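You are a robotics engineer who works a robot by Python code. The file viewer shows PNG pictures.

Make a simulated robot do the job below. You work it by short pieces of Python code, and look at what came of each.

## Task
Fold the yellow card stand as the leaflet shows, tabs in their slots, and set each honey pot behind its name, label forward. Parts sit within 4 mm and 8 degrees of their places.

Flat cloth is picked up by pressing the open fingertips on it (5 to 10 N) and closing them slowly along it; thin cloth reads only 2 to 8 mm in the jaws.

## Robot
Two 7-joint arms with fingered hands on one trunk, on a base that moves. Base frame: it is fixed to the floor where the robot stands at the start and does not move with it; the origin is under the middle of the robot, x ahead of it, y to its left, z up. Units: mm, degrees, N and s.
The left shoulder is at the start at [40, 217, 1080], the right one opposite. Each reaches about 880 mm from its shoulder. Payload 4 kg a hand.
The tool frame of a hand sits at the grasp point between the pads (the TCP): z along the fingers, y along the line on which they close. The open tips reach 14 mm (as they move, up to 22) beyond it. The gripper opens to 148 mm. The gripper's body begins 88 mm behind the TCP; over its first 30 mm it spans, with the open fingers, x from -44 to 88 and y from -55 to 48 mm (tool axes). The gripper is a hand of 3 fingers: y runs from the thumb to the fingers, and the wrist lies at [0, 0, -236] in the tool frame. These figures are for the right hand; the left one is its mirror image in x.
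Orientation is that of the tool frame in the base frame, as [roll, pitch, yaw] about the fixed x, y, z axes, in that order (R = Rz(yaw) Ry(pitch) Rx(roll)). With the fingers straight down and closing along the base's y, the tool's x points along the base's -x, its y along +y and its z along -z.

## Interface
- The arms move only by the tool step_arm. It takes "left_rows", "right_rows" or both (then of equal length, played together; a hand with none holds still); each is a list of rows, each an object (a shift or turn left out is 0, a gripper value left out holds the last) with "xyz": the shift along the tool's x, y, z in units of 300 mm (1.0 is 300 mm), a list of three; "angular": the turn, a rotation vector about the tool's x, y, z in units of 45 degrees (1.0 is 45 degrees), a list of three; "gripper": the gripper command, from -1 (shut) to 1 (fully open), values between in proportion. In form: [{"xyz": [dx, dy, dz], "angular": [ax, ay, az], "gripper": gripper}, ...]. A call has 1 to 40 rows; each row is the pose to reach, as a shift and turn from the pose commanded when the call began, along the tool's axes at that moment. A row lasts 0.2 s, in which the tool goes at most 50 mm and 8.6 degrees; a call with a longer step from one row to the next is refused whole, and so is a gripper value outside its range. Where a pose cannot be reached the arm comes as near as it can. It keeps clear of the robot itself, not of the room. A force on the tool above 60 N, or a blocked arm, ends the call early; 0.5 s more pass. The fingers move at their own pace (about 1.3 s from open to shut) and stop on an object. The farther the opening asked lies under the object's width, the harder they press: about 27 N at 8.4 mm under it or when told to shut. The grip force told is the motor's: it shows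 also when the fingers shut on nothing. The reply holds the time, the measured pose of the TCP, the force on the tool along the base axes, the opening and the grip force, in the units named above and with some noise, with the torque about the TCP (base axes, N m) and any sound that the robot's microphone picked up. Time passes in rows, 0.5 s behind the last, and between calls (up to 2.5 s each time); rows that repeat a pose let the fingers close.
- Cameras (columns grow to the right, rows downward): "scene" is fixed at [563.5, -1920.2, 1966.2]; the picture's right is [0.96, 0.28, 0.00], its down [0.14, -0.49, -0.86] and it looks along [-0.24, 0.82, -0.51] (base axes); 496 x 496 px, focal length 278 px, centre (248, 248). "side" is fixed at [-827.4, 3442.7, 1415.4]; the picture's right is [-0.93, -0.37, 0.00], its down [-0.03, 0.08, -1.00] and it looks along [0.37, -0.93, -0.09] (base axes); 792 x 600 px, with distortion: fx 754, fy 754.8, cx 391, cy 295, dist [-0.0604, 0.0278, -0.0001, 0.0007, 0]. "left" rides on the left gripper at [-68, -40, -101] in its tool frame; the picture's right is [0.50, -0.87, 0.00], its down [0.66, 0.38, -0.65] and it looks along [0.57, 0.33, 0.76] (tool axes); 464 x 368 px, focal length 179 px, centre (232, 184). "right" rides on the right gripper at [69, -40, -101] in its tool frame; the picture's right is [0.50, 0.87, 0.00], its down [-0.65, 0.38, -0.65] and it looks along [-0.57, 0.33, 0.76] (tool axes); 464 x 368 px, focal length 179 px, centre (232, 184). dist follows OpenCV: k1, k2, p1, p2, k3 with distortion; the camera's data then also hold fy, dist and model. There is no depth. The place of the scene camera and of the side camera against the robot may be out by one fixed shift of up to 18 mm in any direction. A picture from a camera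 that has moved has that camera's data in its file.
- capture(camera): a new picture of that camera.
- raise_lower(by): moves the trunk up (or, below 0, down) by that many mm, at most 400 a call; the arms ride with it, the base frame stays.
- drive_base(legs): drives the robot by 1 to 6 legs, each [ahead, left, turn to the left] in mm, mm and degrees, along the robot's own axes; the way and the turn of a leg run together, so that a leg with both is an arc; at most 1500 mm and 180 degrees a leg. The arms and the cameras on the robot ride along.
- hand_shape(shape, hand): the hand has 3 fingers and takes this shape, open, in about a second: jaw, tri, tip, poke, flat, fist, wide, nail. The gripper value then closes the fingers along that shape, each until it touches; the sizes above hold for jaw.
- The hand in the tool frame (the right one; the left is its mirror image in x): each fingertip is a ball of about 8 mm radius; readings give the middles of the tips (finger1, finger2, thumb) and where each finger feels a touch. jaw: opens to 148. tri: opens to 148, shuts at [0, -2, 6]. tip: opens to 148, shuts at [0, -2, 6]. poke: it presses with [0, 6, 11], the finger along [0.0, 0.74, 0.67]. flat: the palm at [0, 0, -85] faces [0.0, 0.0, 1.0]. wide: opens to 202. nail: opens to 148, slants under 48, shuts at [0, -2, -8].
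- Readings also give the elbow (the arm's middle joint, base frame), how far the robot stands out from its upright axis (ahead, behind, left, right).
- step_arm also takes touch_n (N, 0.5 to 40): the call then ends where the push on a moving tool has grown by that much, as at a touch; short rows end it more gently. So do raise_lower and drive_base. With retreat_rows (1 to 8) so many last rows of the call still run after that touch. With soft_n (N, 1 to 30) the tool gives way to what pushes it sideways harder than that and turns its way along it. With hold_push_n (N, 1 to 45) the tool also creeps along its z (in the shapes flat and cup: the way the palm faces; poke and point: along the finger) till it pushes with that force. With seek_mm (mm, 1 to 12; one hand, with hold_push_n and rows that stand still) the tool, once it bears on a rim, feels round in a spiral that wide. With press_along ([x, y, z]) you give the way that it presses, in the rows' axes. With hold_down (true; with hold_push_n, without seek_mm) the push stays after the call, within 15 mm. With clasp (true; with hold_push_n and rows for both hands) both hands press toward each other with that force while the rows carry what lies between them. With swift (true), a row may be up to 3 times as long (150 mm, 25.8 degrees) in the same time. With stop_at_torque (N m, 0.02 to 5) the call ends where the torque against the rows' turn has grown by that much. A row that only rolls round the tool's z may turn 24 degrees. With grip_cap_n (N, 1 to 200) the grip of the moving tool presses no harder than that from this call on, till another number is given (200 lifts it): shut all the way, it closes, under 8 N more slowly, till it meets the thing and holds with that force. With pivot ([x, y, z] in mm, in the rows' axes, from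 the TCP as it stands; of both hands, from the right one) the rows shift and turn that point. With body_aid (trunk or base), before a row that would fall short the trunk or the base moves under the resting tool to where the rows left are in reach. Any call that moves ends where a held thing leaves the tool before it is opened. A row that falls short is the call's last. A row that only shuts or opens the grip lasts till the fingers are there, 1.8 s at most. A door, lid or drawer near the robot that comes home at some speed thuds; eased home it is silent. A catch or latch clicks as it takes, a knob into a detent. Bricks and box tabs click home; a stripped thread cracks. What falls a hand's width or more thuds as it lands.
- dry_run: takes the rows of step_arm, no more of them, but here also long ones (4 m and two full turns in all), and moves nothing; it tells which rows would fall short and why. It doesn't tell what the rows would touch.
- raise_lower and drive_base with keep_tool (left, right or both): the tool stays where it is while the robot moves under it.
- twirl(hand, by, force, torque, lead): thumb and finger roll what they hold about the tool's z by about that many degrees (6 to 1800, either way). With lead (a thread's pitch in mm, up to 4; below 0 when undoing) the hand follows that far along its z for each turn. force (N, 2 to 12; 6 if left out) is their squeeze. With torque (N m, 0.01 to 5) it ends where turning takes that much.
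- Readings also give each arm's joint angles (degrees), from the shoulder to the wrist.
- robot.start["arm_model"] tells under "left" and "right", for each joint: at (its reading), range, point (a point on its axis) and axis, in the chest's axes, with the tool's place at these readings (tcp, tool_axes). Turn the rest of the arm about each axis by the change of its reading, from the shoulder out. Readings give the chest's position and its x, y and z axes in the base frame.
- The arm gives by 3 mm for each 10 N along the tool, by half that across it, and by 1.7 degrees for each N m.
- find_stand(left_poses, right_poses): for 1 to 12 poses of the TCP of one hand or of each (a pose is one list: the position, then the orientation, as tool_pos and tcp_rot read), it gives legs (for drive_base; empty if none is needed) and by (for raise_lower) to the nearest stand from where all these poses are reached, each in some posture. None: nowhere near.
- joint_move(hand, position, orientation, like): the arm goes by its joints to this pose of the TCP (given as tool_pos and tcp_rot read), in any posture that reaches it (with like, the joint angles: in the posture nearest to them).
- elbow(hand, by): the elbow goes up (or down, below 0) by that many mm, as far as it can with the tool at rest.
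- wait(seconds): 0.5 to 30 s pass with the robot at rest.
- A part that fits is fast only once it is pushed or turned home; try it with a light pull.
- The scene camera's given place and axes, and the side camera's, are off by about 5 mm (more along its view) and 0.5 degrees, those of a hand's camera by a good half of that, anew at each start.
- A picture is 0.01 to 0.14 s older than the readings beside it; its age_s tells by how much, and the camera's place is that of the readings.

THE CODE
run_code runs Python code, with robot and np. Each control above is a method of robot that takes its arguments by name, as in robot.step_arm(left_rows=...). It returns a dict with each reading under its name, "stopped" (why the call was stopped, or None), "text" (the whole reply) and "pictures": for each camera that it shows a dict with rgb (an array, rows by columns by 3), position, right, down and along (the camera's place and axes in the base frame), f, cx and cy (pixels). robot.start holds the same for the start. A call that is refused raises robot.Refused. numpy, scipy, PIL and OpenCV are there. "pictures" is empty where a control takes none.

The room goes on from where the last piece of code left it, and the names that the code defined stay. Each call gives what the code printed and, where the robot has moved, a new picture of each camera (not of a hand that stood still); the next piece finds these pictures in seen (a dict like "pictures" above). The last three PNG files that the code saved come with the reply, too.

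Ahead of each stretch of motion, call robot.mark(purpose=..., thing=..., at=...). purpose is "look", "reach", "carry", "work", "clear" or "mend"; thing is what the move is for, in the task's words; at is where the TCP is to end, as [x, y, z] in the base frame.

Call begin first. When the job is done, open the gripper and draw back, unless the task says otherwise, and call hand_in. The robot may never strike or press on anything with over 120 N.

Request:
begin()

```text
The code runs in /workdir/runs/start0.
time: 0.0
left_tool_pos: [501.0, 133.7, 1175.7]
left_tcp_rot: [-179.9, -0.1, -179.9]
left_wrist_force: [-1.1, -1.0, -0.5]
left_moment: [0.02, -0.03, 0.02]
left_grip_width: 147.8
left_grasp_force: 0.2
left_shape: jaw
left_fingertips: [[-71.6, 41.7, 6.3], [71.4, 40.6, 6.3], [-0.5, -82.4, 6.3]]
left_joint angles: [134.1, 19.5, -106.3, 67.2, -101.6, 134.1, -92.7]
left_elbow: [299.5, 310.5, 1318.4]
right_tool_pos: [379.2, -248.5, 1139.6]
right_tcp_rot: [-180.0, 0.0, -180.0]
right_wrist_force: [0.0, 0.8, 0.5]
right_moment: [0.02, 0.01, 0.0]
right_grip_width: 148.0
right_grasp_force: 0.1
right_shape: jaw
right_fingertips: [[71.2, 40.7, 6.3], [-71.0, 41.0, 5.8], [0.4, -82.1, 5.6]]
right_joint angles: [126.5, 47.0, -82.4, 104.3, -119.3, 153.2, 92.4]
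right_elbow: [254.5, -465.2, 1242.2]
trunk travel left (down, up): [-250.0, 256.0]
robot x, y, heading: [0.6, 0.7, -0.0]
stands out: [596.0, 276.0, 388.0, 535.0]
chest position: [4.1, 0.1, 1079.6]
chest axes: [[1.0, 0.0, -0.0042], [0.0, 1.0, 0.0007], [0.0042, -0.0007, 1.0]]
at 0 s; pictures: scene, right, left, side
```

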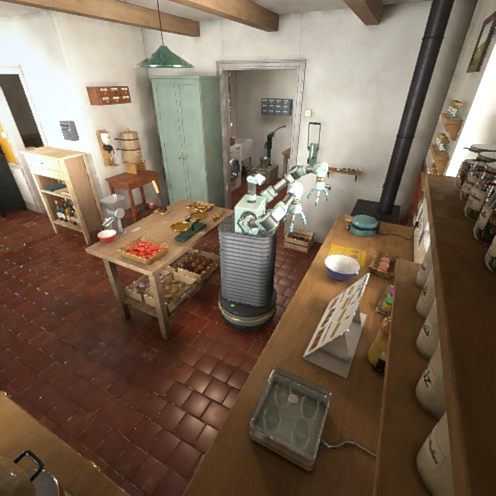

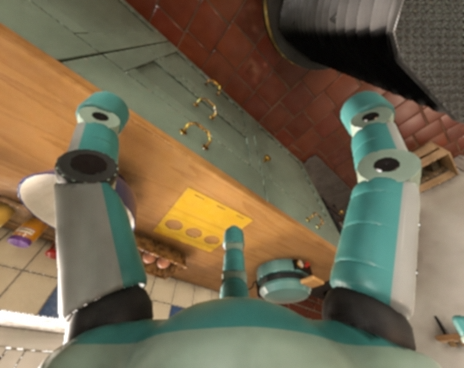

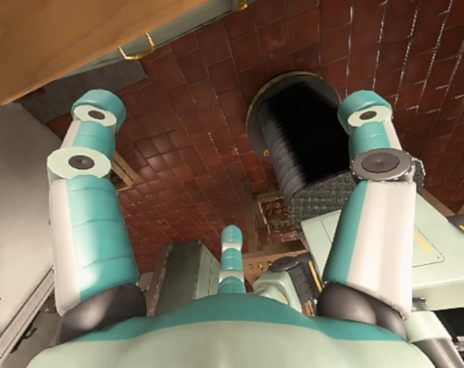

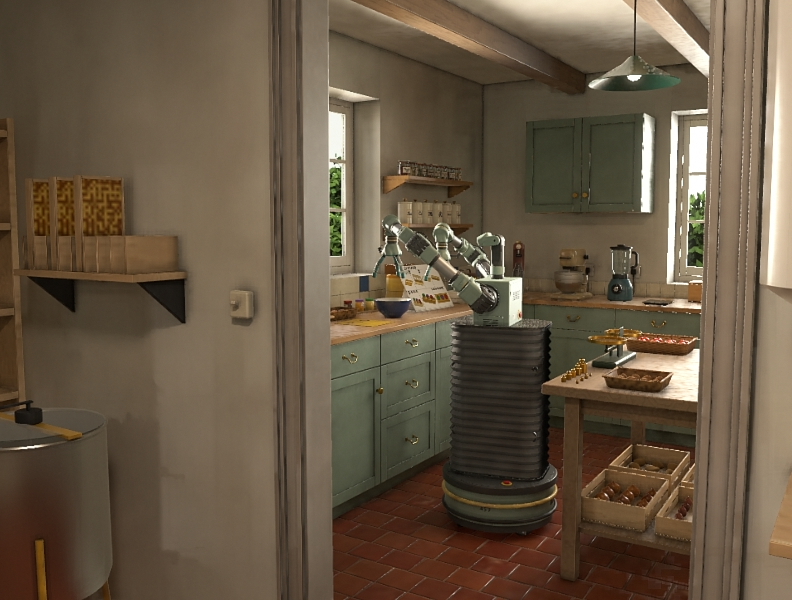

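```python
import numpy as np, cv2
from PIL import Image
S=robot.start
print(S.keys())
for k,v in S['pictures'].items():
    print(k,{a:(b if a!='rgb' else b.shape) for a,b in v.items()})
print(S['arm_model'])
def crop(p,box,sc,name):
    im=Image.fromarray(p['rgb'] if isinstance(p,dict) else p).crop(box)
    im=im.resize((int(im.width*sc),int(im.height*sc)),Image.LANCZOS); im.save(name)
P=S['pictures']
crop(P['scene'],(290,200,440,390),6,'a.png')
crop(P['side'],(320,240,480,350),7,'b.png')
crop(P['right'],(0,130,330,330),4,'c.png')
```

```text
dict_keys(['stopped', 'text', 'time', 'left_tool_pos', 'left_tcp_rot', 'left_wrist_force', 'left_moment', 'left_grip_width', 'left_grasp_force', 'left_shape', 'left_fingertips', 'left_joint angles', 'left_elbow', 'right_tool_pos', 'right_tcp_rot', 'right_wrist_force', 'right_moment', 'right_grip_width', 'right_grasp_force', 'right_shape', 'right_fingertips', 'right_joint angles', 'right_elbow', 'trunk travel left (down, up)', 'robot x, y, heading', 'stands out', 'chest position', 'chest axes', 'pictures', 'arm_model'])
scene {'position': array([  563.5, -1920.2,  1966.2]), 'right': array([0.9598, 0.2805, 0.    ]), 'down': array([ 0.1437, -0.4915, -0.8589]), 'along': array([-0.241 ,  0.8244, -0.5121]), 'f': 278.1, 'cx': 248.0, 'cy': 248.0, 'age_s': 0.098, 'rgb': (496, 496, 3)}
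right {'position': array([ 311.1, -288. , 1239.8]), 'right': array([-5.008e-01,  8.655e-01,  4.000e-04]), 'down': array([0.655 , 0.3786, 0.6539]), 'along': array([ 0.5659,  0.3277, -0.7566]), 'f': 178.9, 'cx': 232.0, 'cy': 184.0, 'age_s': 0.038, 'rgb': (368, 464, 3)}
left {'position': array([ 569.8,   94.7, 1276.1]), 'right': array([-0.4988, -0.8667,  0.001 ]), 'down': array([-0.6549,  0.3776,  0.6546]), 'along': array([-0.5678,  0.3259, -0.756 ]), 'f': 178.9, 'cx': 232.0, 'cy': 184.0, 'age_s': 0.049, 'rgb': (368, 464, 3)}
side {'position': array([-827.4, 3442.7, 1415.4]), 'right': array([-0.9292, -0.3696,  0.    ]), 'down': array([-0.0328,  0.0825, -0.996 ]), 'along': array([ 0.3681, -0.9255, -0.0888]), 'f': 754.0, 'cx': 391.0, 'cy': 295.0, 'fy': 754.8, 'dist': array([-0.0604,  0.0278, -0.0001,  0.0007,  0.    ]), 'model': 'radial', 'age_s': 0.088, 'rgb': (600, 792, 3)}
{'left': {'at': [134.07, 19.5, -106.28, 67.15, -101.59, 134.13, -92.66], 'range': [[-66.0, 170.0], [-23.0, 147.0], [-147.0, 147.0], [2.0, 144.0], [-164.0, 164.0], [-164.0, 164.0], [-172.0, 172.0]], 'point': [[35.5, 147.2, 0.9], [35.5, 217.4, 0.8], [109.4, 254.0, 72.9], [294.6, 312.3, 241.9], [366.5, 269.5, 284.6], [489.9, 136.5, 337.0], [490.3, 136.4, 282.0]], 'axis': [[0.0, -1.0, 0.0007], [-0.6985, 0.0005, 0.7156], [-0.6745, -0.3343, -0.6582], [0.6035, 0.2637, -0.7525], [-0.6537, 0.704, -0.2776], [-0.0446, 0.8656, 0.4987], [-0.0073, 0.0014, 1.0]], 'slides': [False, False, False, False, False, False, False], 'tcp': [491.6, 136.2, 101.3], 'tool_axes': [[-1.0, -0.0009, -0.0072], [-0.0009, 1.0, -0.0014], [0.0073, -0.0014, -1.0]]}, 'right': {'at': [126.5, 47.04, -82.42, 104.33, -119.33, 153.25, 92.44], 'range': [[-66.0, 170.0], [-23.0, 147.0], [-147.0, 147.0], [2.0, 144.0], [-164.0, 164.0], [-164.0, 164.0],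 [-172.0, 172.0]], 'point': [[35.5, -145.6, 1.1], [35.5, -215.8, 1.1], [95.3, -295.9, 45.9], [250.0, -462.6, 166.4], [300.9, -404.6, 219.8], [367.4, -246.7, 299.4], [367.8, -246.7, 244.4]], 'axis': [[0.0, -1.0, 0.0007], [0.5982, -0.0006, -0.8014], [0.5461, -0.7315, 0.4082], [-0.6703, -0.0894, 0.7367], [0.3516, 0.8359, 0.4214], [-0.0331, 0.8648, -0.501], [0.0073, -0.0006, -1.0]], 'slides': [False, False, False, False, False, False, False], 'tcp': [369.1, -246.8, 63.7], 'tool_axes': [[-1.0, 0.0002, -0.0073], [0.0002, 1.0, -0.0006], [0.0073, -0.0006, -1.0]]}}
at 0 s; pictures: a.png, b.png, c.png
```

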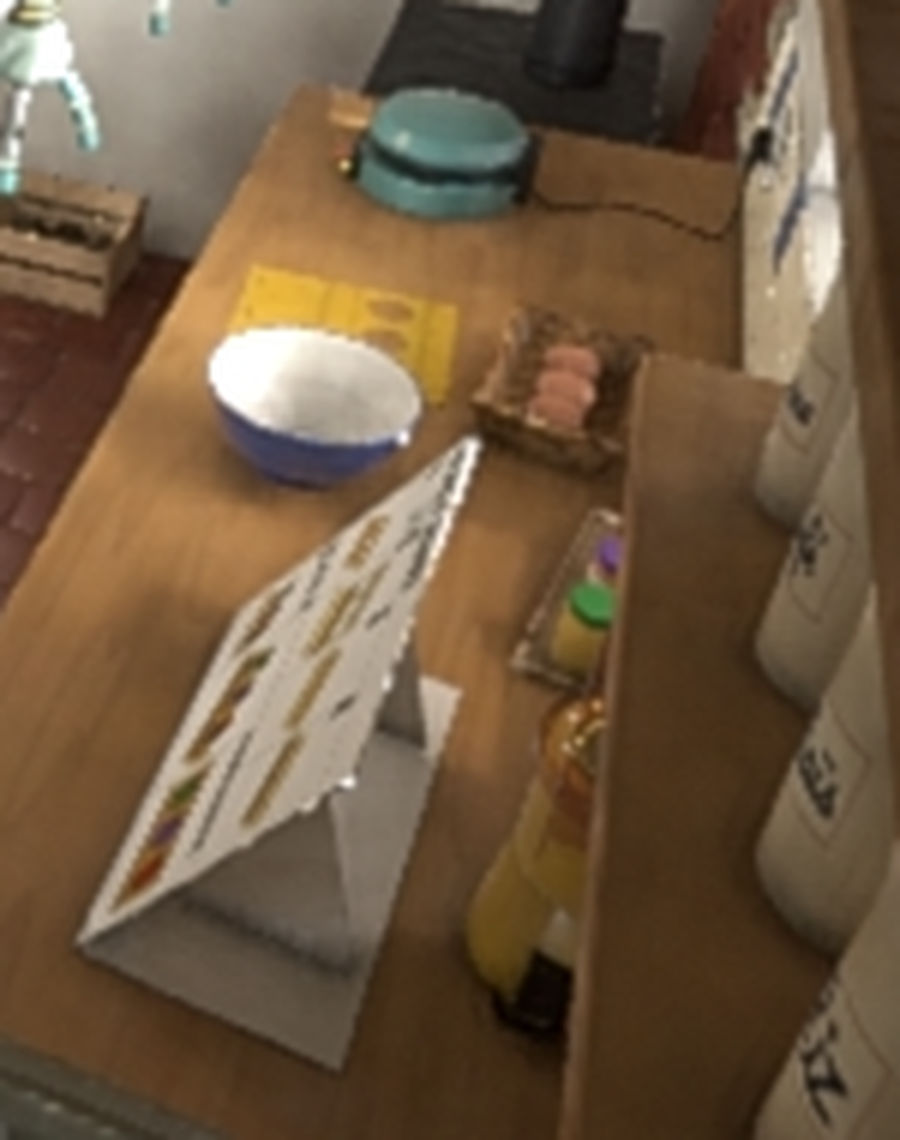

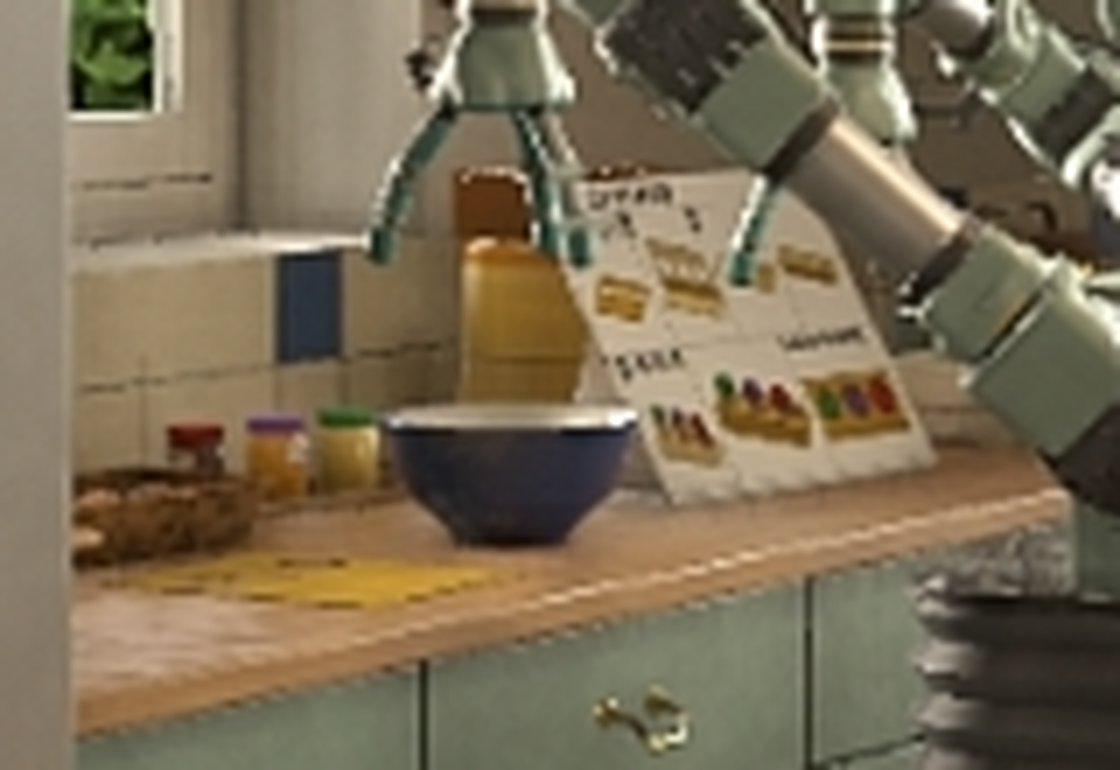

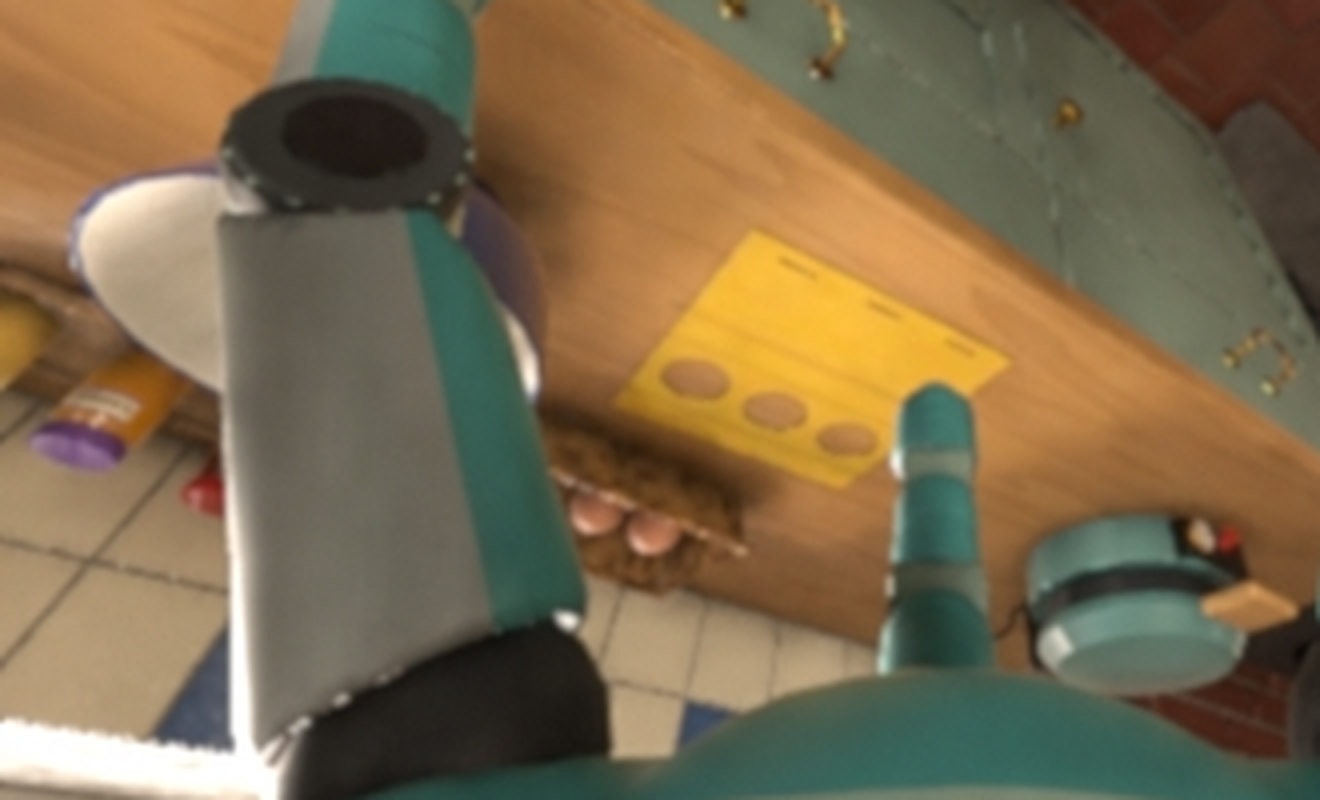

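```python
from scipy.spatial.transform import Rotation as Rot
def ray(p,u,v):
    x=(u-p['cx'])/p['f']; y=(v-p['cy'])/p.get('fy',p['f'])
    if 'dist' in p:
        K=np.array([[p['f'],0,p['cx']],[0,p['fy'],p['cy']],[0,0,1]])
        x,y=cv2.undistortPoints(np.array([[[u,v]]],float),K,np.array(p['dist'])).ravel()
    d=x*np.array(p['right'])+y*np.array(p['down'])+np.array(p['along'])
    return np.array(p['position'],float),d/np.linalg.norm(d)
def onz(p,u,v,z):
    o,d=ray(p,u,v); return o+d*(z-o[2])/d[2]
def tri(*obs):
    A=np.zeros((3,3));b=np.zeros(3);rs=[]
    for p,u,v in obs:
        o,d=ray(p,u,v);M=np.eye(3)-np.outer(d,d);A+=M;b+=M@o;rs.append((o,M))
    X=np.linalg.solve(A,b)
    return X,[round(float(np.linalg.norm(M@(X-o))),1) for o,M in rs]
def proj(p,X):
    X=np.atleast_2d(np.array(X,float))-np.array(p['position'])
    c=np.stack([X@np.array(p['right']),X@np.array(p['down']),X@np.array(p['along'])],1)
    x=c[:,0]/c[:,2];y=c[:,1]/c[:,2]
    if 'dist' in p:
        k1,k2,p1,p2,k3=p['dist'];r2=x*x+y*y;f=1+k1*r2+k2*r2*r2+k3*r2**3
        x,y=x*f+2*p1*x*y+p2*(r2+2*x*x),y*f+p1*(r2+2*y*y)+2*p2*x*y
    return np.stack([p['cx']+p['f']*x,p['cy']+p.get('fy',p['f'])*y],1)
np.set_printoptions(precision=1,suppress=True)
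sc=lambda x,y:(P['scene'],290+x/6,200+y/6)
sd=lambda x,y:(P['side'],320+x/7,240+y/7)
rt=lambda x,y:(P['right'],x/4,130+y/4)
print('card near-left',tri(sc(253,265),rt(1010,361),sd(375,606)))
print('card far-left',tri(sc(459,306),rt(843,489),sd(110,583)))
print('card far-right',tri(sc(444,402),rt(613,404)))
print('leaf bl',tri(sc(240,603),sd(672,503)))
print('leaf br',tri(sc(80,942),sd(935,462)))
print('leaf tl',tri(sc(473,440),sd(552,185)))
print('green',tri(sc(592,600),sd(348,412)))
print('purple',tri(sc(615,548),sd(277,422),rt(75,448)))
print('bowl',tri(sc(315,385),sd(510,415)))
for z in (850,870,890):
  print(z,[onz(*rt(*a),z) for a in [(1010,361),(843,489),(613,404),(752,230)]])
```

```text
card near-left (array([651.5, -23.4, 920.8]), [13.5, 9.0, 5.5])
card far-left (array([883.9, -53.1, 920.8]), [18.7, 12.0, 11.4])
card far-right (array([ 869.5, -257.1,  909.9]), [10.2, 10.2])
leaf bl (array([ 661.8, -675.4,  930.1]), [8.6, 8.6])
leaf br (array([  560.8, -1083.8,   927.8]), [11.1, 11.1])
leaf tl (array([ 800.5, -752.7, 1192.5]), [11.6, 11.6])
green (array([ 948.6, -666.8,  997.1]), [5.9, 5.9])
purple (array([ 976.5, -571.9,  986.9]), [10.7, 9.9, 10.8])
bowl (array([ 712.4, -436.6, 1024.2]), [8.8, 8.8])
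850 [array([711.6,  26.6, 850. ]), array([983.8,  -4.1, 850. ]), array([ 949.7, -257.2,  850. ]), array([ 678.9, -223.9,  850. ])]
870 [array([691.1,  10.4, 870. ]), array([949.3, -18.7, 870. ]), array([ 917. , -258.8,  870. ]), array([ 660. , -227.2,  870. ])]
890 [array([670.5,  -5.7, 890. ]), array([914.8, -33.3, 890. ]), array([ 884.2, -260.4,  890. ]), array([ 641.1, -230.5,  890. ])]
at 0 s; pictures: none, as the robot has not moved
```

```python
def cap(cam,n=1):
    ps=[]
    for i in range(n):
        r=robot.capture(camera=cam)
        ps.append(r['pictures'][cam] if 'pictures' in r else r)
    p=dict(ps[-1]); p['rgb']=np.mean([q['rgb'].astype(float) for q in ps],0).round().astype(np.uint8)
    for k in('position','right','down','along'): p[k]=np.mean([q[k] for q in ps],0)
    return p
r=robot.capture(camera='right'); print(r.keys(), r.get('text'))
P0={c:cap(c,6) for c in('scene','side','right','left')}
for z in (905,915):
    print('edge scene',z,onz(*sc(300,87),z),onz(*sc(0,612),z),onz(P['scene'],183,495,z))
    print('edge right',onz(*rt(640,0),z),onz(*rt(1320,455),z))
    print('edge left',onz(P['left'],0,104,z),onz(P['left'],205,0,z))
def rectify(p,origin,ex,ey,w,h,res,interp=cv2.INTER_CUBIC):
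    a,b=np.meshgrid(np.arange(0,w,res),np.arange(0,h,res))
    X=np.array(origin)+a[...,None]*np.array(ex)+b[...,None]*np.array(ey)
    uv=proj(p,X.reshape(-1,3)).reshape(a.shape+(2,)).astype(np.float32)
    return cv2.remap(p['rgb'],uv[...,0]-0.5,uv[...,1]-0.5,interp)
im=rectify(P0['right'],[1000,60,912],[0,-1,0],[-1,0,0],420,480,0.5); Image.fromarray(im).save('a.png')
im=rectify(P0['scene'],[1300,400,912],[0,-1,0],[-1,0,0],1700,1000,1.5); Image.fromarray(im).save('b.png')
bl=np.array([662,-675,930.]);br=np.array([561,-1084,928.]);tl=np.array([800,-753,1192.])
eu=(br-bl)/np.linalg.norm(br-bl); ev=tl-bl; ev-=eu*(ev@eu); ev/=np.linalg.norm(ev)
im=rectify(P0['scene'],bl+ev*330-eu*30,eu,-ev,480,360,0.5); im2=rectify(P0['side'],bl+ev*330-eu*30,eu,-ev,480,360,0.5)
Image.fromarray(np.vstack([im,im2])).save('c.png')
```

```text
dict_keys(['stopped', 'text', 'taken', 'pictures']) taken
edge scene 905 [717.3 615.4 905. ] [ 457.  -714.5  905. ] [  282.4 -1651.9   905. ]
edge right [ 511.  -335.3  905. ] [628.7 289.7 905. ]
edge left [701.2 547.4 905. ] [616.8 112.4 905. ]
edge scene 915 [715.8 591.5 915. ] [ 458.  -725.8  915. ] [  285.1 -1654.5   915. ]
edge right [ 505.  -333.9  915. ] [619.2 272.4 915. ]
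edge left [697.7 535.2 915. ] [615.5 112.  915. ]
at 0 s; pictures: a.png, b.png, c.png
```

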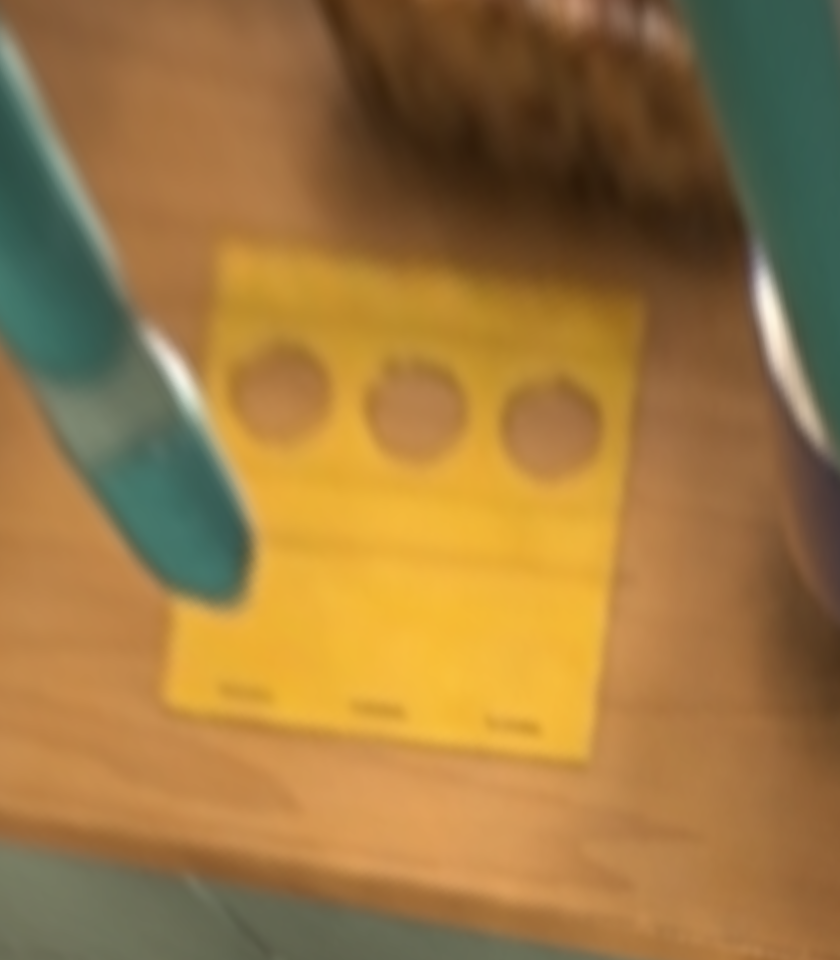

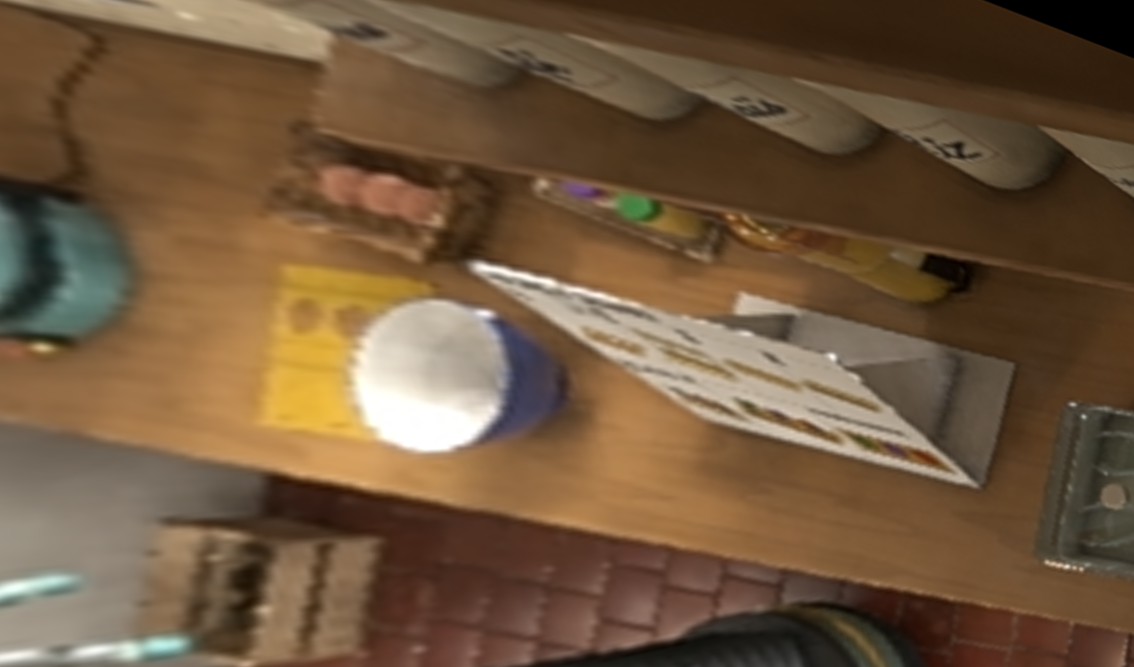

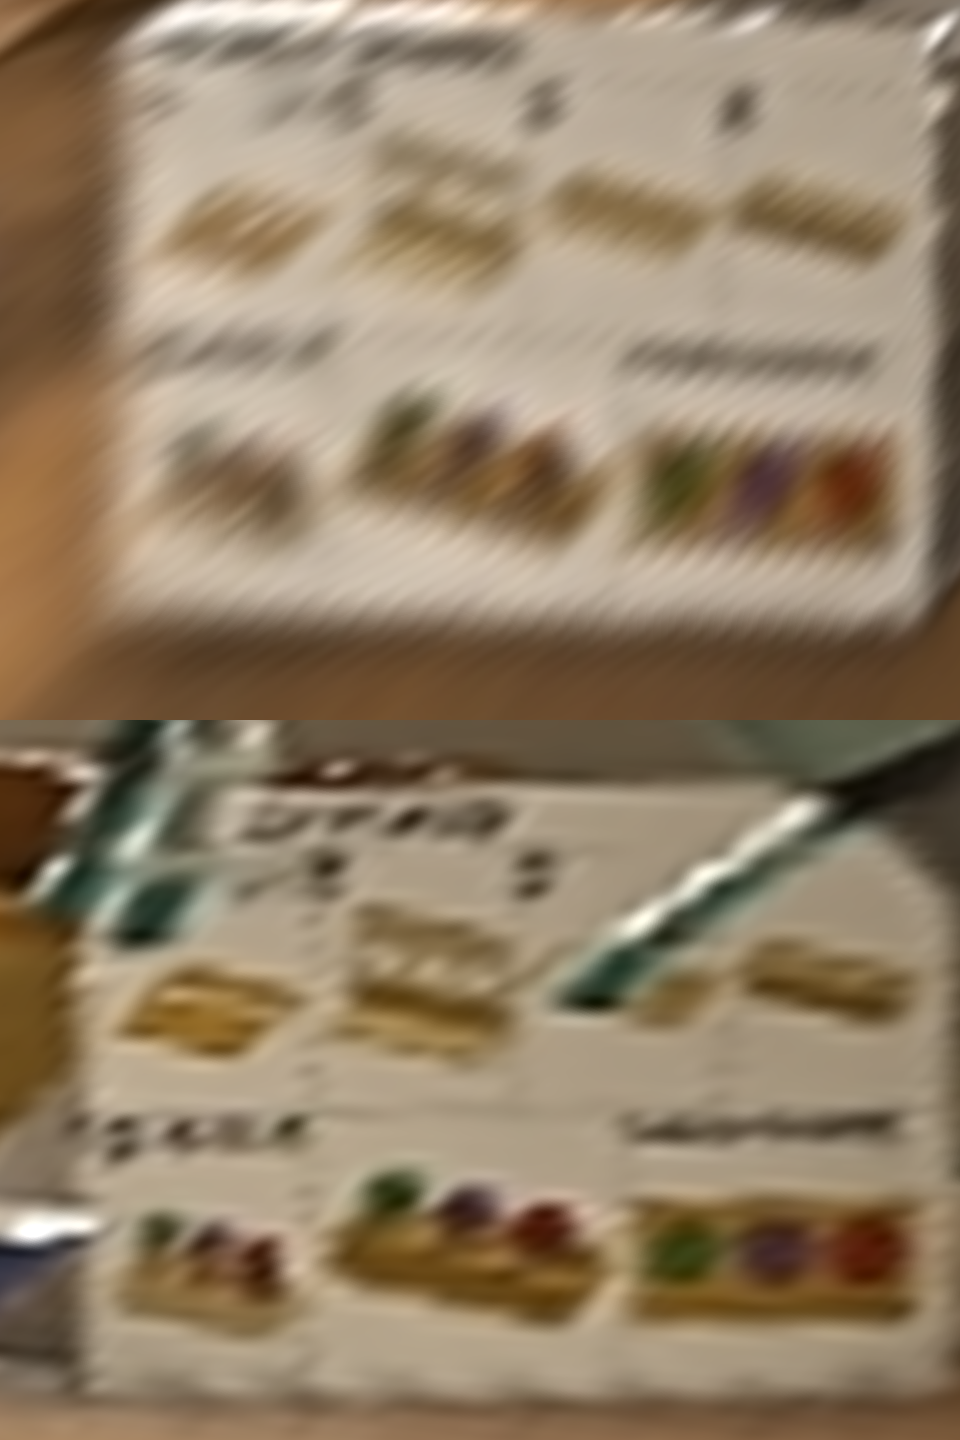

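```python
def Rm(rpy): return Rot.from_euler('xyz',rpy,degrees=True).as_matrix()
def rpy(R): return Rot.from_matrix(R).as_euler('xyz',degrees=True)
ST={'r':S}
def pose(h,r=None):
    r=r or ST['r']; return np.array(r[h+'_tool_pos'],float),Rm(r[h+'_tcp_rot'])
def show(r,hs=('left','right')):
    ST['r']=r
    print('t',r['time'],'stopped',r['stopped'],'base',r['robot x, y, heading'],'chest',r['chest position'])
    for h in hs:
        print(h,r[h+'_tool_pos'],r[h+'_tcp_rot'],'F',r[h+'_wrist_force'],'M',r[h+'_moment'],'w',r[h+'_grip_width'],'g',r[h+'_grasp_force'],r[h+'_shape'])
        print('   q',r[h+'_joint angles'],'elbow',r[h+'_elbow'],'tips',r[h+'_fingertips'])
    known=set(S.keys())
    for k in r:
        if k not in known: print('  *',k,r[k])
robot.mark(purpose='reach',thing='yellow card stand',at=[750,-10,1175])
r=robot.drive_base(legs=[[239,-65,-7]]); show(r); print(r['text'])
```

```text
t 2.9 stopped None base [237.9, -78.4, -7.1] chest [242.1, -79.4, 1080.1]
left [750.4, -6.1, 1176.0] [-180.0, -0.1, 172.9] F [-0.5, -0.2, 0.7] M [0.0, 0.02, -0.01] w 147.8 g 0.1 jaw
   q [134.1, 19.4, -106.4, 67.0, -101.6, 134.2, -92.8] elbow [574.3, 192.8, 1320.9] tips [[-71.6, 41.7, 6.3], [71.4, 40.6, 6.3], [-0.5, -82.4, 6.3]]
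right [582.6, -373.0, 1138.9] [179.8, -0.2, 173.0] F [0.0, 0.2, -0.4] M [0.02, 0.0, -0.01] w 148.0 g 0.0 jaw
   q [126.5, 47.1, -82.4, 104.3, -119.3, 153.2, 92.4] elbow [432.2, -571.1, 1244.5] tips [[71.2, 40.7, 6.3], [-71.0, 41.0, 5.8], [0.4, -82.1, 5.6]]
time: 2.9
left_tool_pos: [750.4, -6.1, 1176.0]
left_tcp_rot: [-180.0, -0.1, 172.9]
left_wrist_force: [-0.5, -0.2, 0.7]
left_moment: [0.0, 0.02, -0.01]
left_grip_width: 147.8
left_grasp_force: 0.1
left_shape: jaw
left_fingertips: [[-71.6, 41.7, 6.3], [71.4, 40.6, 6.3], [-0.5, -82.4, 6.3]]
left_joint angles: [134.1, 19.4, -106.4, 67.0, -101.6, 134.2, -92.8]
left_elbow: [574.3, 192.8, 1320.9]
right_tool_pos: [582.6, -373.0, 1138.9]
right_tcp_rot: [179.8, -0.2, 173.0]
right_wrist_force: [0.0, 0.2, -0.4]
right_moment: [0.02, 0.0, -0.01]
right_grip_width: 148.0
right_grasp_force: 0.0
right_shape: jaw
right_fingertips: [[71.2, 40.7, 6.3], [-71.0, 41.0, 5.8], [0.4, -82.1, 5.6]]
right_joint angles: [126.5, 47.1, -82.4, 104.3, -119.3, 153.2, 92.4]
right_elbow: [432.2, -571.1, 1244.5]
trunk travel left (down, up): [-250.0, 256.0]
robot x, y, heading: [237.9, -78.4, -7.1]
stands out: [596.0, 276.0, 387.0, 535.0]
chest position: [242.1, -79.4, 1080.1]
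chest axes: [[0.9925, -0.1225, -0.0037], [0.1225, 0.9925, 0.0006], [0.0036, -0.0011, 1.0]]
at 3 s; pictures: scene, right, left, side
```

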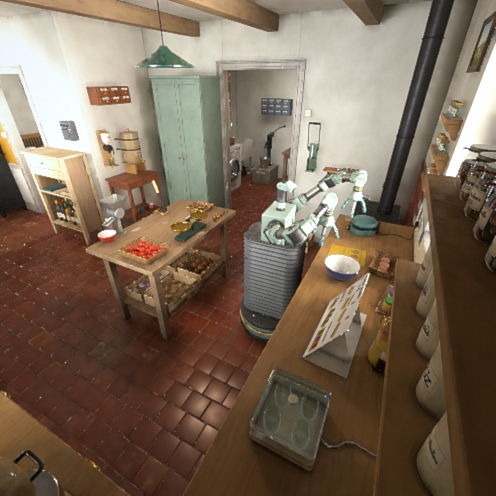

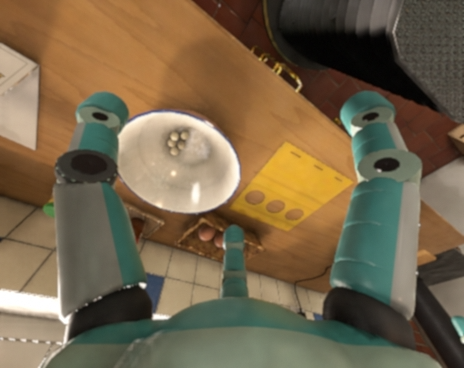

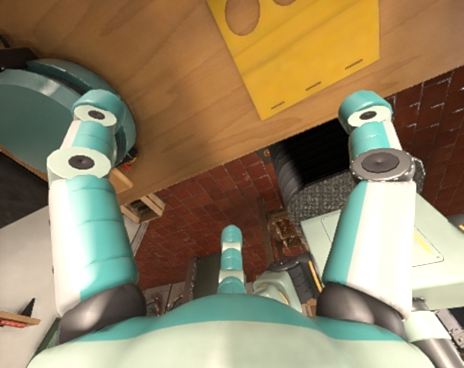

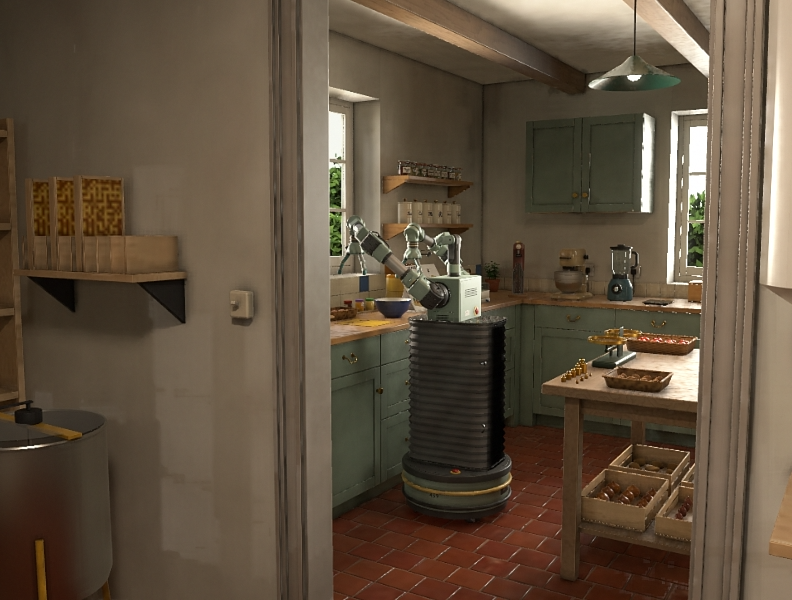

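```python
P1={c:cap(c,6) for c in('right','left')}
crop(P1['left'],(190,0,400,130),6,'a.png')
crop(P1['right'],(215,130,365,240),8,'b.png')
crop(P1['right'],(0,30,270,270),4,'c.png')
```

```text
at 3 s; pictures: a.png, b.png, c.png
```

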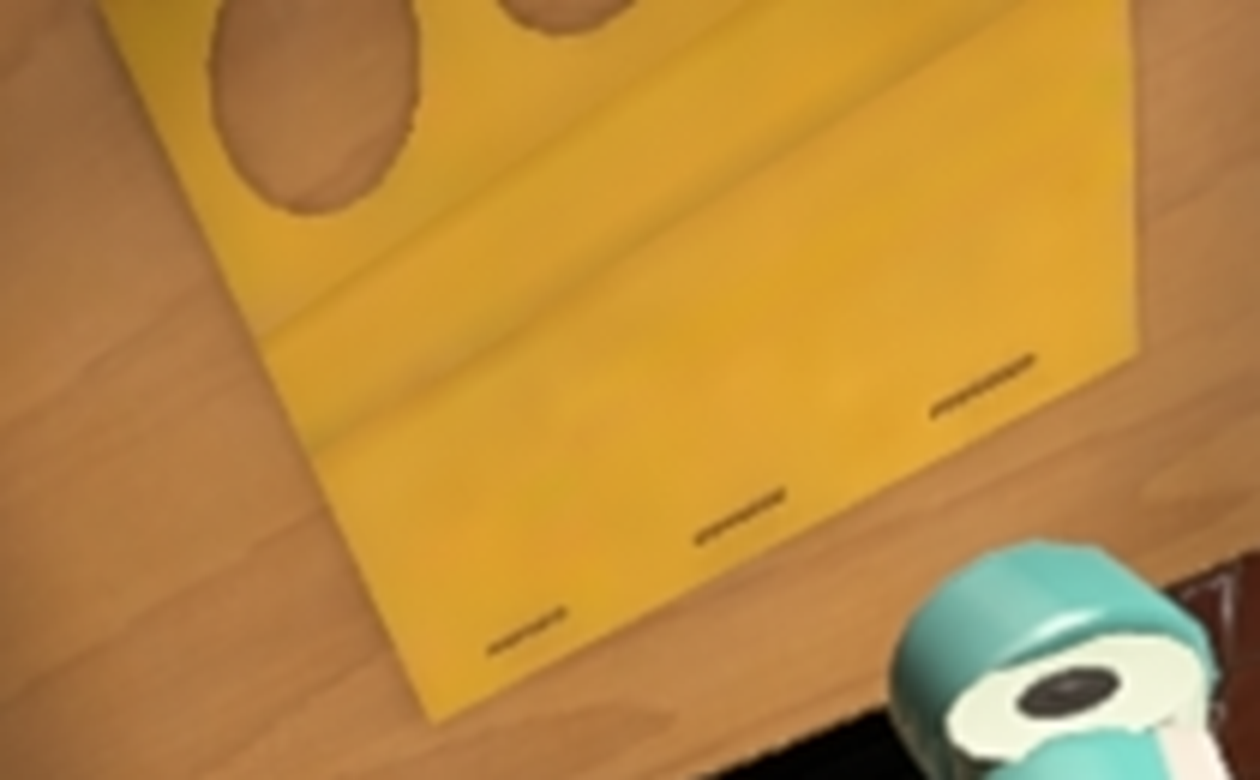

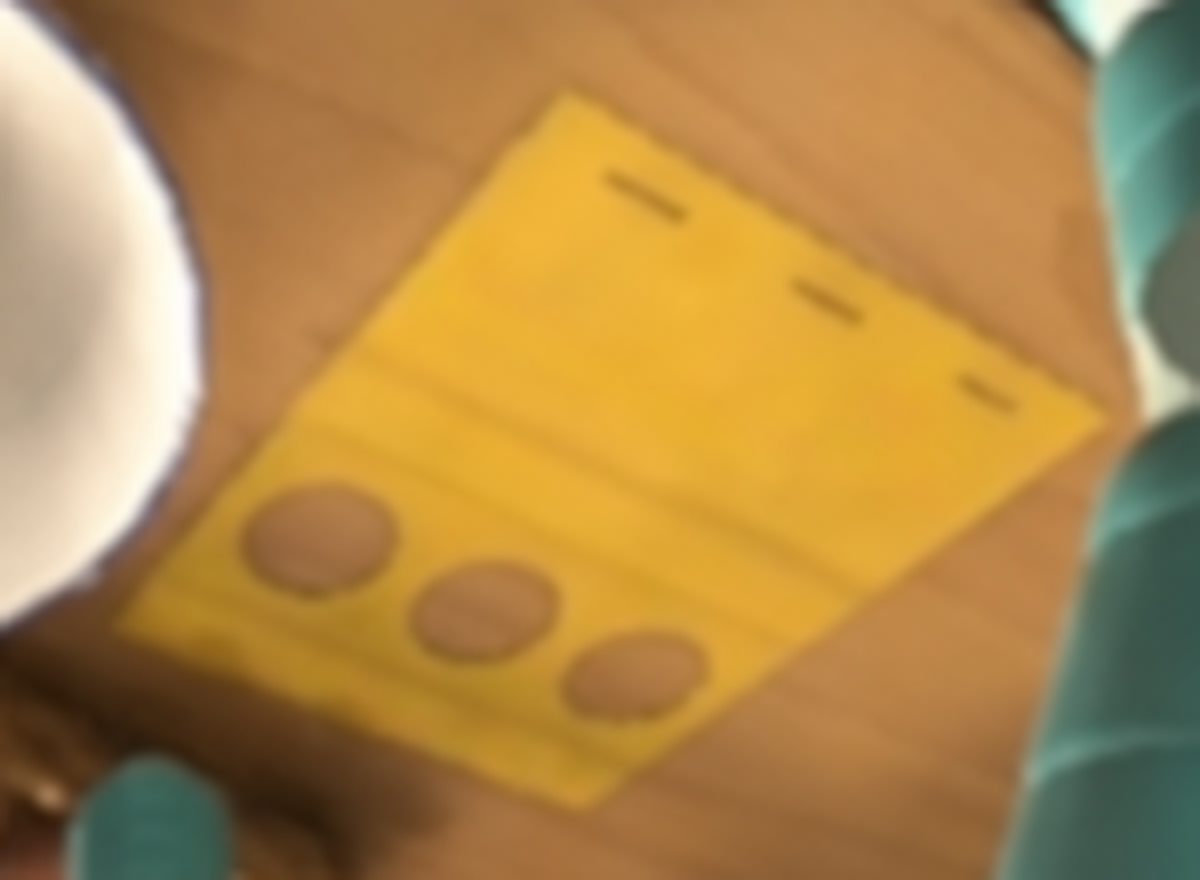

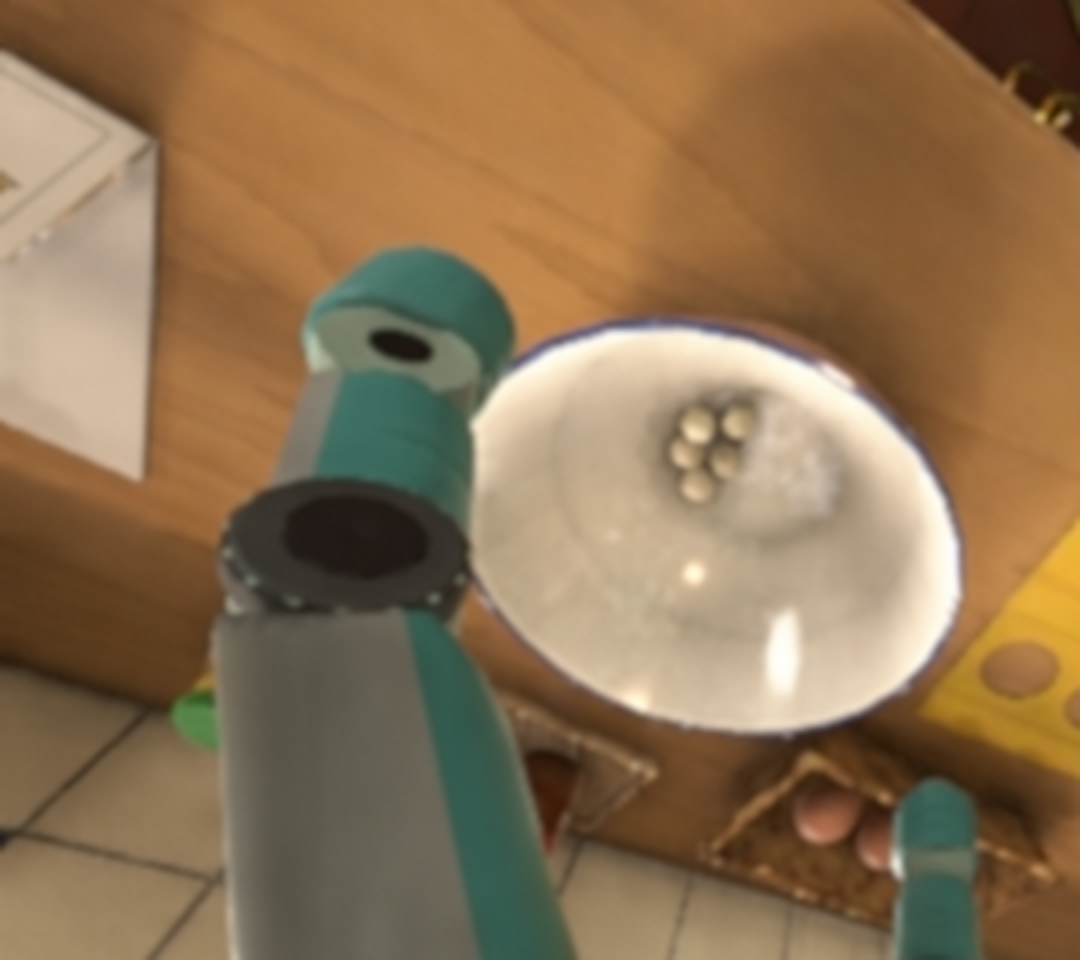

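```python
L1=lambda x,y:(P1['left'],190+x/6,y/6)
R1=lambda x,y:(P1['right'],215+x/8,130+y/8)
R1c=lambda x,y:(P1['right'],x/4,30+y/4)
print('NL',tri(L1(435,724),R1(1110,418),rt(1010,361)))
print('NR',tri(L1(1140,353),R1(566,88),rt(752,230)))
print('slotL',tri(L1(527,632),R1(988,394),rt(960,347)))
print('slotM',tri(L1(740,517),R1(828,302),rt(884,309)))
print('slotR',tri(L1(983,387),R1(645,196),rt(798,268)))
print('c1L',tri(L1(314,458),R1(868,598)))
print('c2L',tri(L1(260,352),R1(803,646)))
print('FL',tri(R1(587,812),rt(843,489)))
print('FR',tri(R1(112,628),rt(613,404)))
print('holeL',tri(L1(313,70),R1(635,678),rt(847,439)))
print('leaf bl',tri(R1c(158,143),sc(240,603),sd(672,503)))
ims=[rectify(p,[960,40,912],[0,-1,0],[-1,0,0],350,400,0.5) for p in (P1['left'],P1['right'])]
Image.fromarray(np.hstack(ims)).save('a.png')
```

```text
NL (array([657.4, -17. , 903.5]), [3.9, 3.3, 0.8])
NR (array([ 629.3, -233.7,  903.3]), [3.7, 2.6, 1.2])
slotL (array([665.1, -57.1, 901.6]), [4.2, 3.2, 1.5])
slotM (array([ 656.2, -126.1,  902.3]), [4.6, 3.1, 2.2])
slotR (array([ 647.6, -195.4,  902.8]), [4.1, 2.2, 2.1])
c1L (array([750.7, -30.3, 905.5]), [3.5, 3.5])
c2L (array([781.1, -32.6, 904.1]), [4.0, 4.0])
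FL (array([894.6, -41.5, 902.5]), [0.9, 0.9])
FR (array([ 867.7, -260.6,  900.9]), [1.0, 1.0])
holeL (array([819.3, -76.4, 902.2]), [5.6, 3.6, 2.5])
leaf bl (array([ 660.4, -659.4,  923.7]), [7.1, 10.1, 12.8])
at 3 s; pictures: a.png
```

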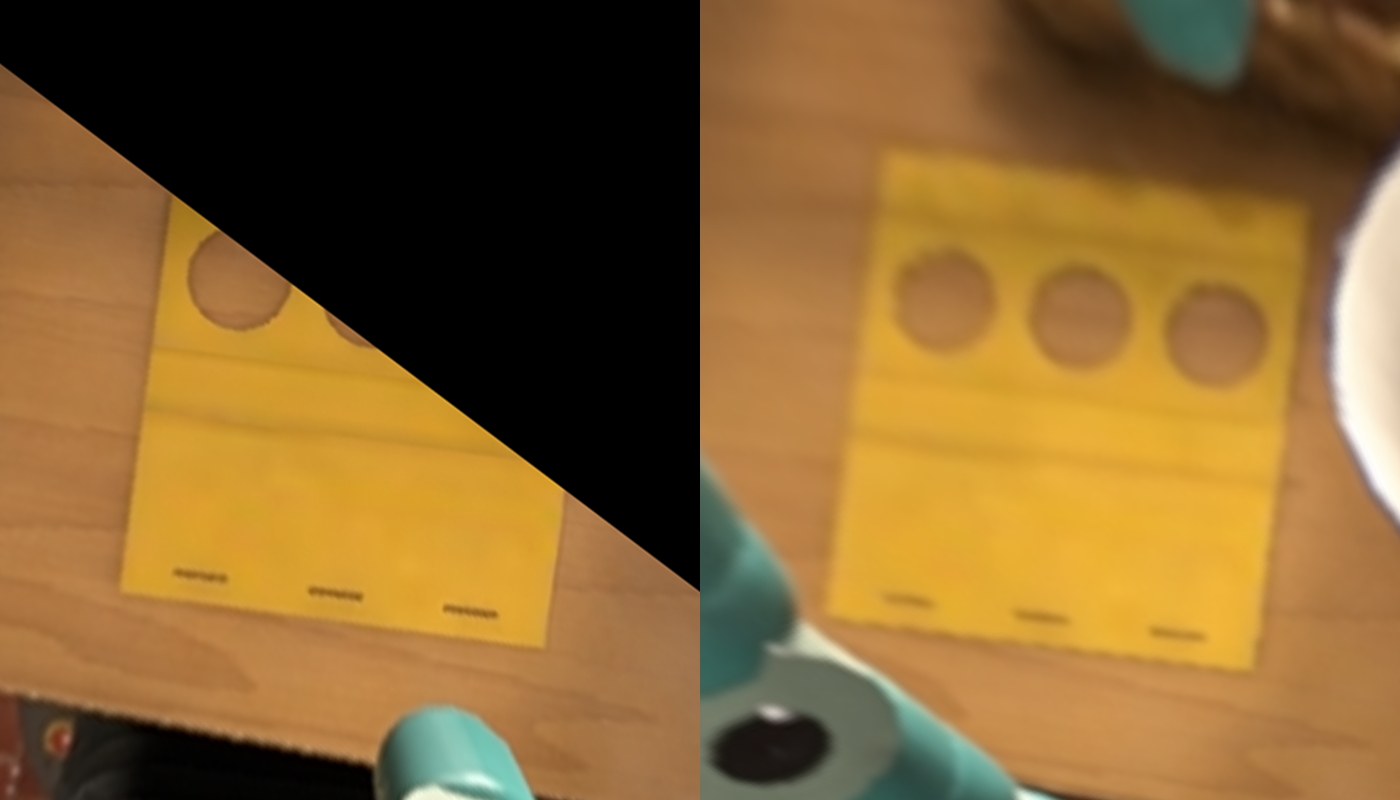

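```python
print('leaf bl',onz(*R1c(158,143),901),'back',onz(*R1c(142,480),901))
print('scene on 925',onz(*sc(80,942),922),onz(*sc(240,603),922),onz(*sc(340,1070),922),onz(*sc(462,692),922))
print('scene card',onz(*sc(253,265),922),onz(*sc(459,306),922))
# camera in tool frame
CAM={}
for h in('left','right'):
    p,R=pose(h,S); c=S['pictures'][h]
    CAM[h]=(R.T@(c['position']-p),R.T@np.stack([c['right'],c['down'],c['along']],1))
    print(h,CAM[h][0],np.round(CAM[h][1].T*100))
def campred(h,p,R):
    A=R@CAM[h][1]
    return dict(position=p+R@CAM[h][0],right=A[:,0],down=A[:,1],along=A[:,2],f=178.9,cx=232.,cy=184.)
def tool_from_cam(h,pos,along,right):
    a=np.array(along,float);a/=np.linalg.norm(a);r=np.array(right,float);r-=a*(a@r);r/=np.linalg.norm(r)
    A=np.stack([r,np.cross(a,r),a],1);R=A@CAM[h][1].T
    R=Rot.from_matrix(R).as_matrix()
    return np.array(pos)-R@CAM[h][0],R
def rows_to(p0,R0,poses,grips=None):
    rows=[]
    for i,(p,R) in enumerate(poses):
        row={'xyz':(R0.T@(p-p0)/300).tolist(),'angular':(np.degrees(Rot.from_matrix(R0.T@R).as_rotvec())/45).tolist()}
        if grips is not None and grips[i] is not None: row['gripper']=float(grips[i])
        rows.append(row)
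    return rows
bl=np.array([655,-660,902.]);
n=np.cross(eu,ev); print(n*100)
C=bl+eu*210+ev*170
for d,tilt in((250,0),(250,15)):
    cp=C+n*d+ev*40
    al=-n*np.cos(np.radians(tilt))+ev*np.sin(np.radians(tilt))
    p,R=tool_from_cam('right',cp,al,-eu)
    print(p,rpy(R),'cam',cp)
    c=campred('right',p,R)
    print(proj(c,[bl,bl+eu*420,bl+ev*300,bl+eu*420+ev*300,bl+ev*150,bl+eu*420+ev*150]))
    print('tips dist',[round(float((p+R@np.array(t)-bl)@n)) for t in([71,41,6],[-71,41,6],[0,-82,6],[0,0,6])])
    p0,R0=pose('right')
    print(robot.dry_run(right_rows=rows_to(p0,R0,[(p,R)]))['text'])
```

```text
leaf bl [ 670.3 -668.3  901. ] back [ 855.9 -715.3  901. ]
scene on 925 [  571.2 -1074.3   922. ] [ 670.6 -659.1  922. ] [  754.  -1128.4   922. ] [ 860.1 -723.2  922. ]
scene card [662.7  -8.1 922. ] [903.  -40.3 922. ]
left [ -68.6  -39.3 -100.5] [[ 50. -87.   0.]
 [ 66.  38. -65.]
 [ 57.  33.  76.]]
right [  68.1  -39.5 -100.2] [[ 50.  87.  -0.]
 [-66.  38. -65.]
 [-57.  33.  76.]]
[-84.   20.5  50.3]
[ 601.1 -864.1 1139.1] [170.   16.2 134.6] cam [ 497.2 -838.8 1208.3]
[[382.3  33.7]
 [ 81.7  33.7]
 [382.3 248.4]
 [ 81.7 248.4]
 [382.3 141.1]
 [ 81.7 141.1]]
tips dist [145, 65, 145, 118]
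right hand would fall short: row 1 (row 1: the arm is stretched; short by 40.0 mm and 3.0 degrees; the last pose is in reach with the trunk moved by 100.0 mm; with body_aid the robot looks for a place from which the rows are in reach)
right fingertips at the last pose, as now bent (base frame): [[582.0, -785.0, 1123.0], [677.0, -882.0, 1163.0], [547.0, -923.0, 1122.0]]
[ 614.9 -867.7 1169.1] [161.1  28.8 131.1] cam [ 497.2 -838.8 1208.3]
[[432.8 -71.8]
 [ 31.3 -71.7]
 [373.9 199. ]
 [ 90.1 199. ]
 [398.3  86.9]
 [ 65.7  86.9]]
tips dist [138, 84, 138, 120]
right hand would fall short: row 1 (row 1: the arm is stretched; short by 8.0 mm and 1.0 degrees; the last pose is in reach with the trunk moved by 150.0 mm; with body_aid the robot looks for a place from which the rows are in reach)
right fingertips at the last pose, as now bent (base frame): [[601.0, -790.0, 1144.0], [683.0, -883.0, 1213.0], [567.0, -928.0, 1144.0]]
at 3 s; pictures: scene, side
```

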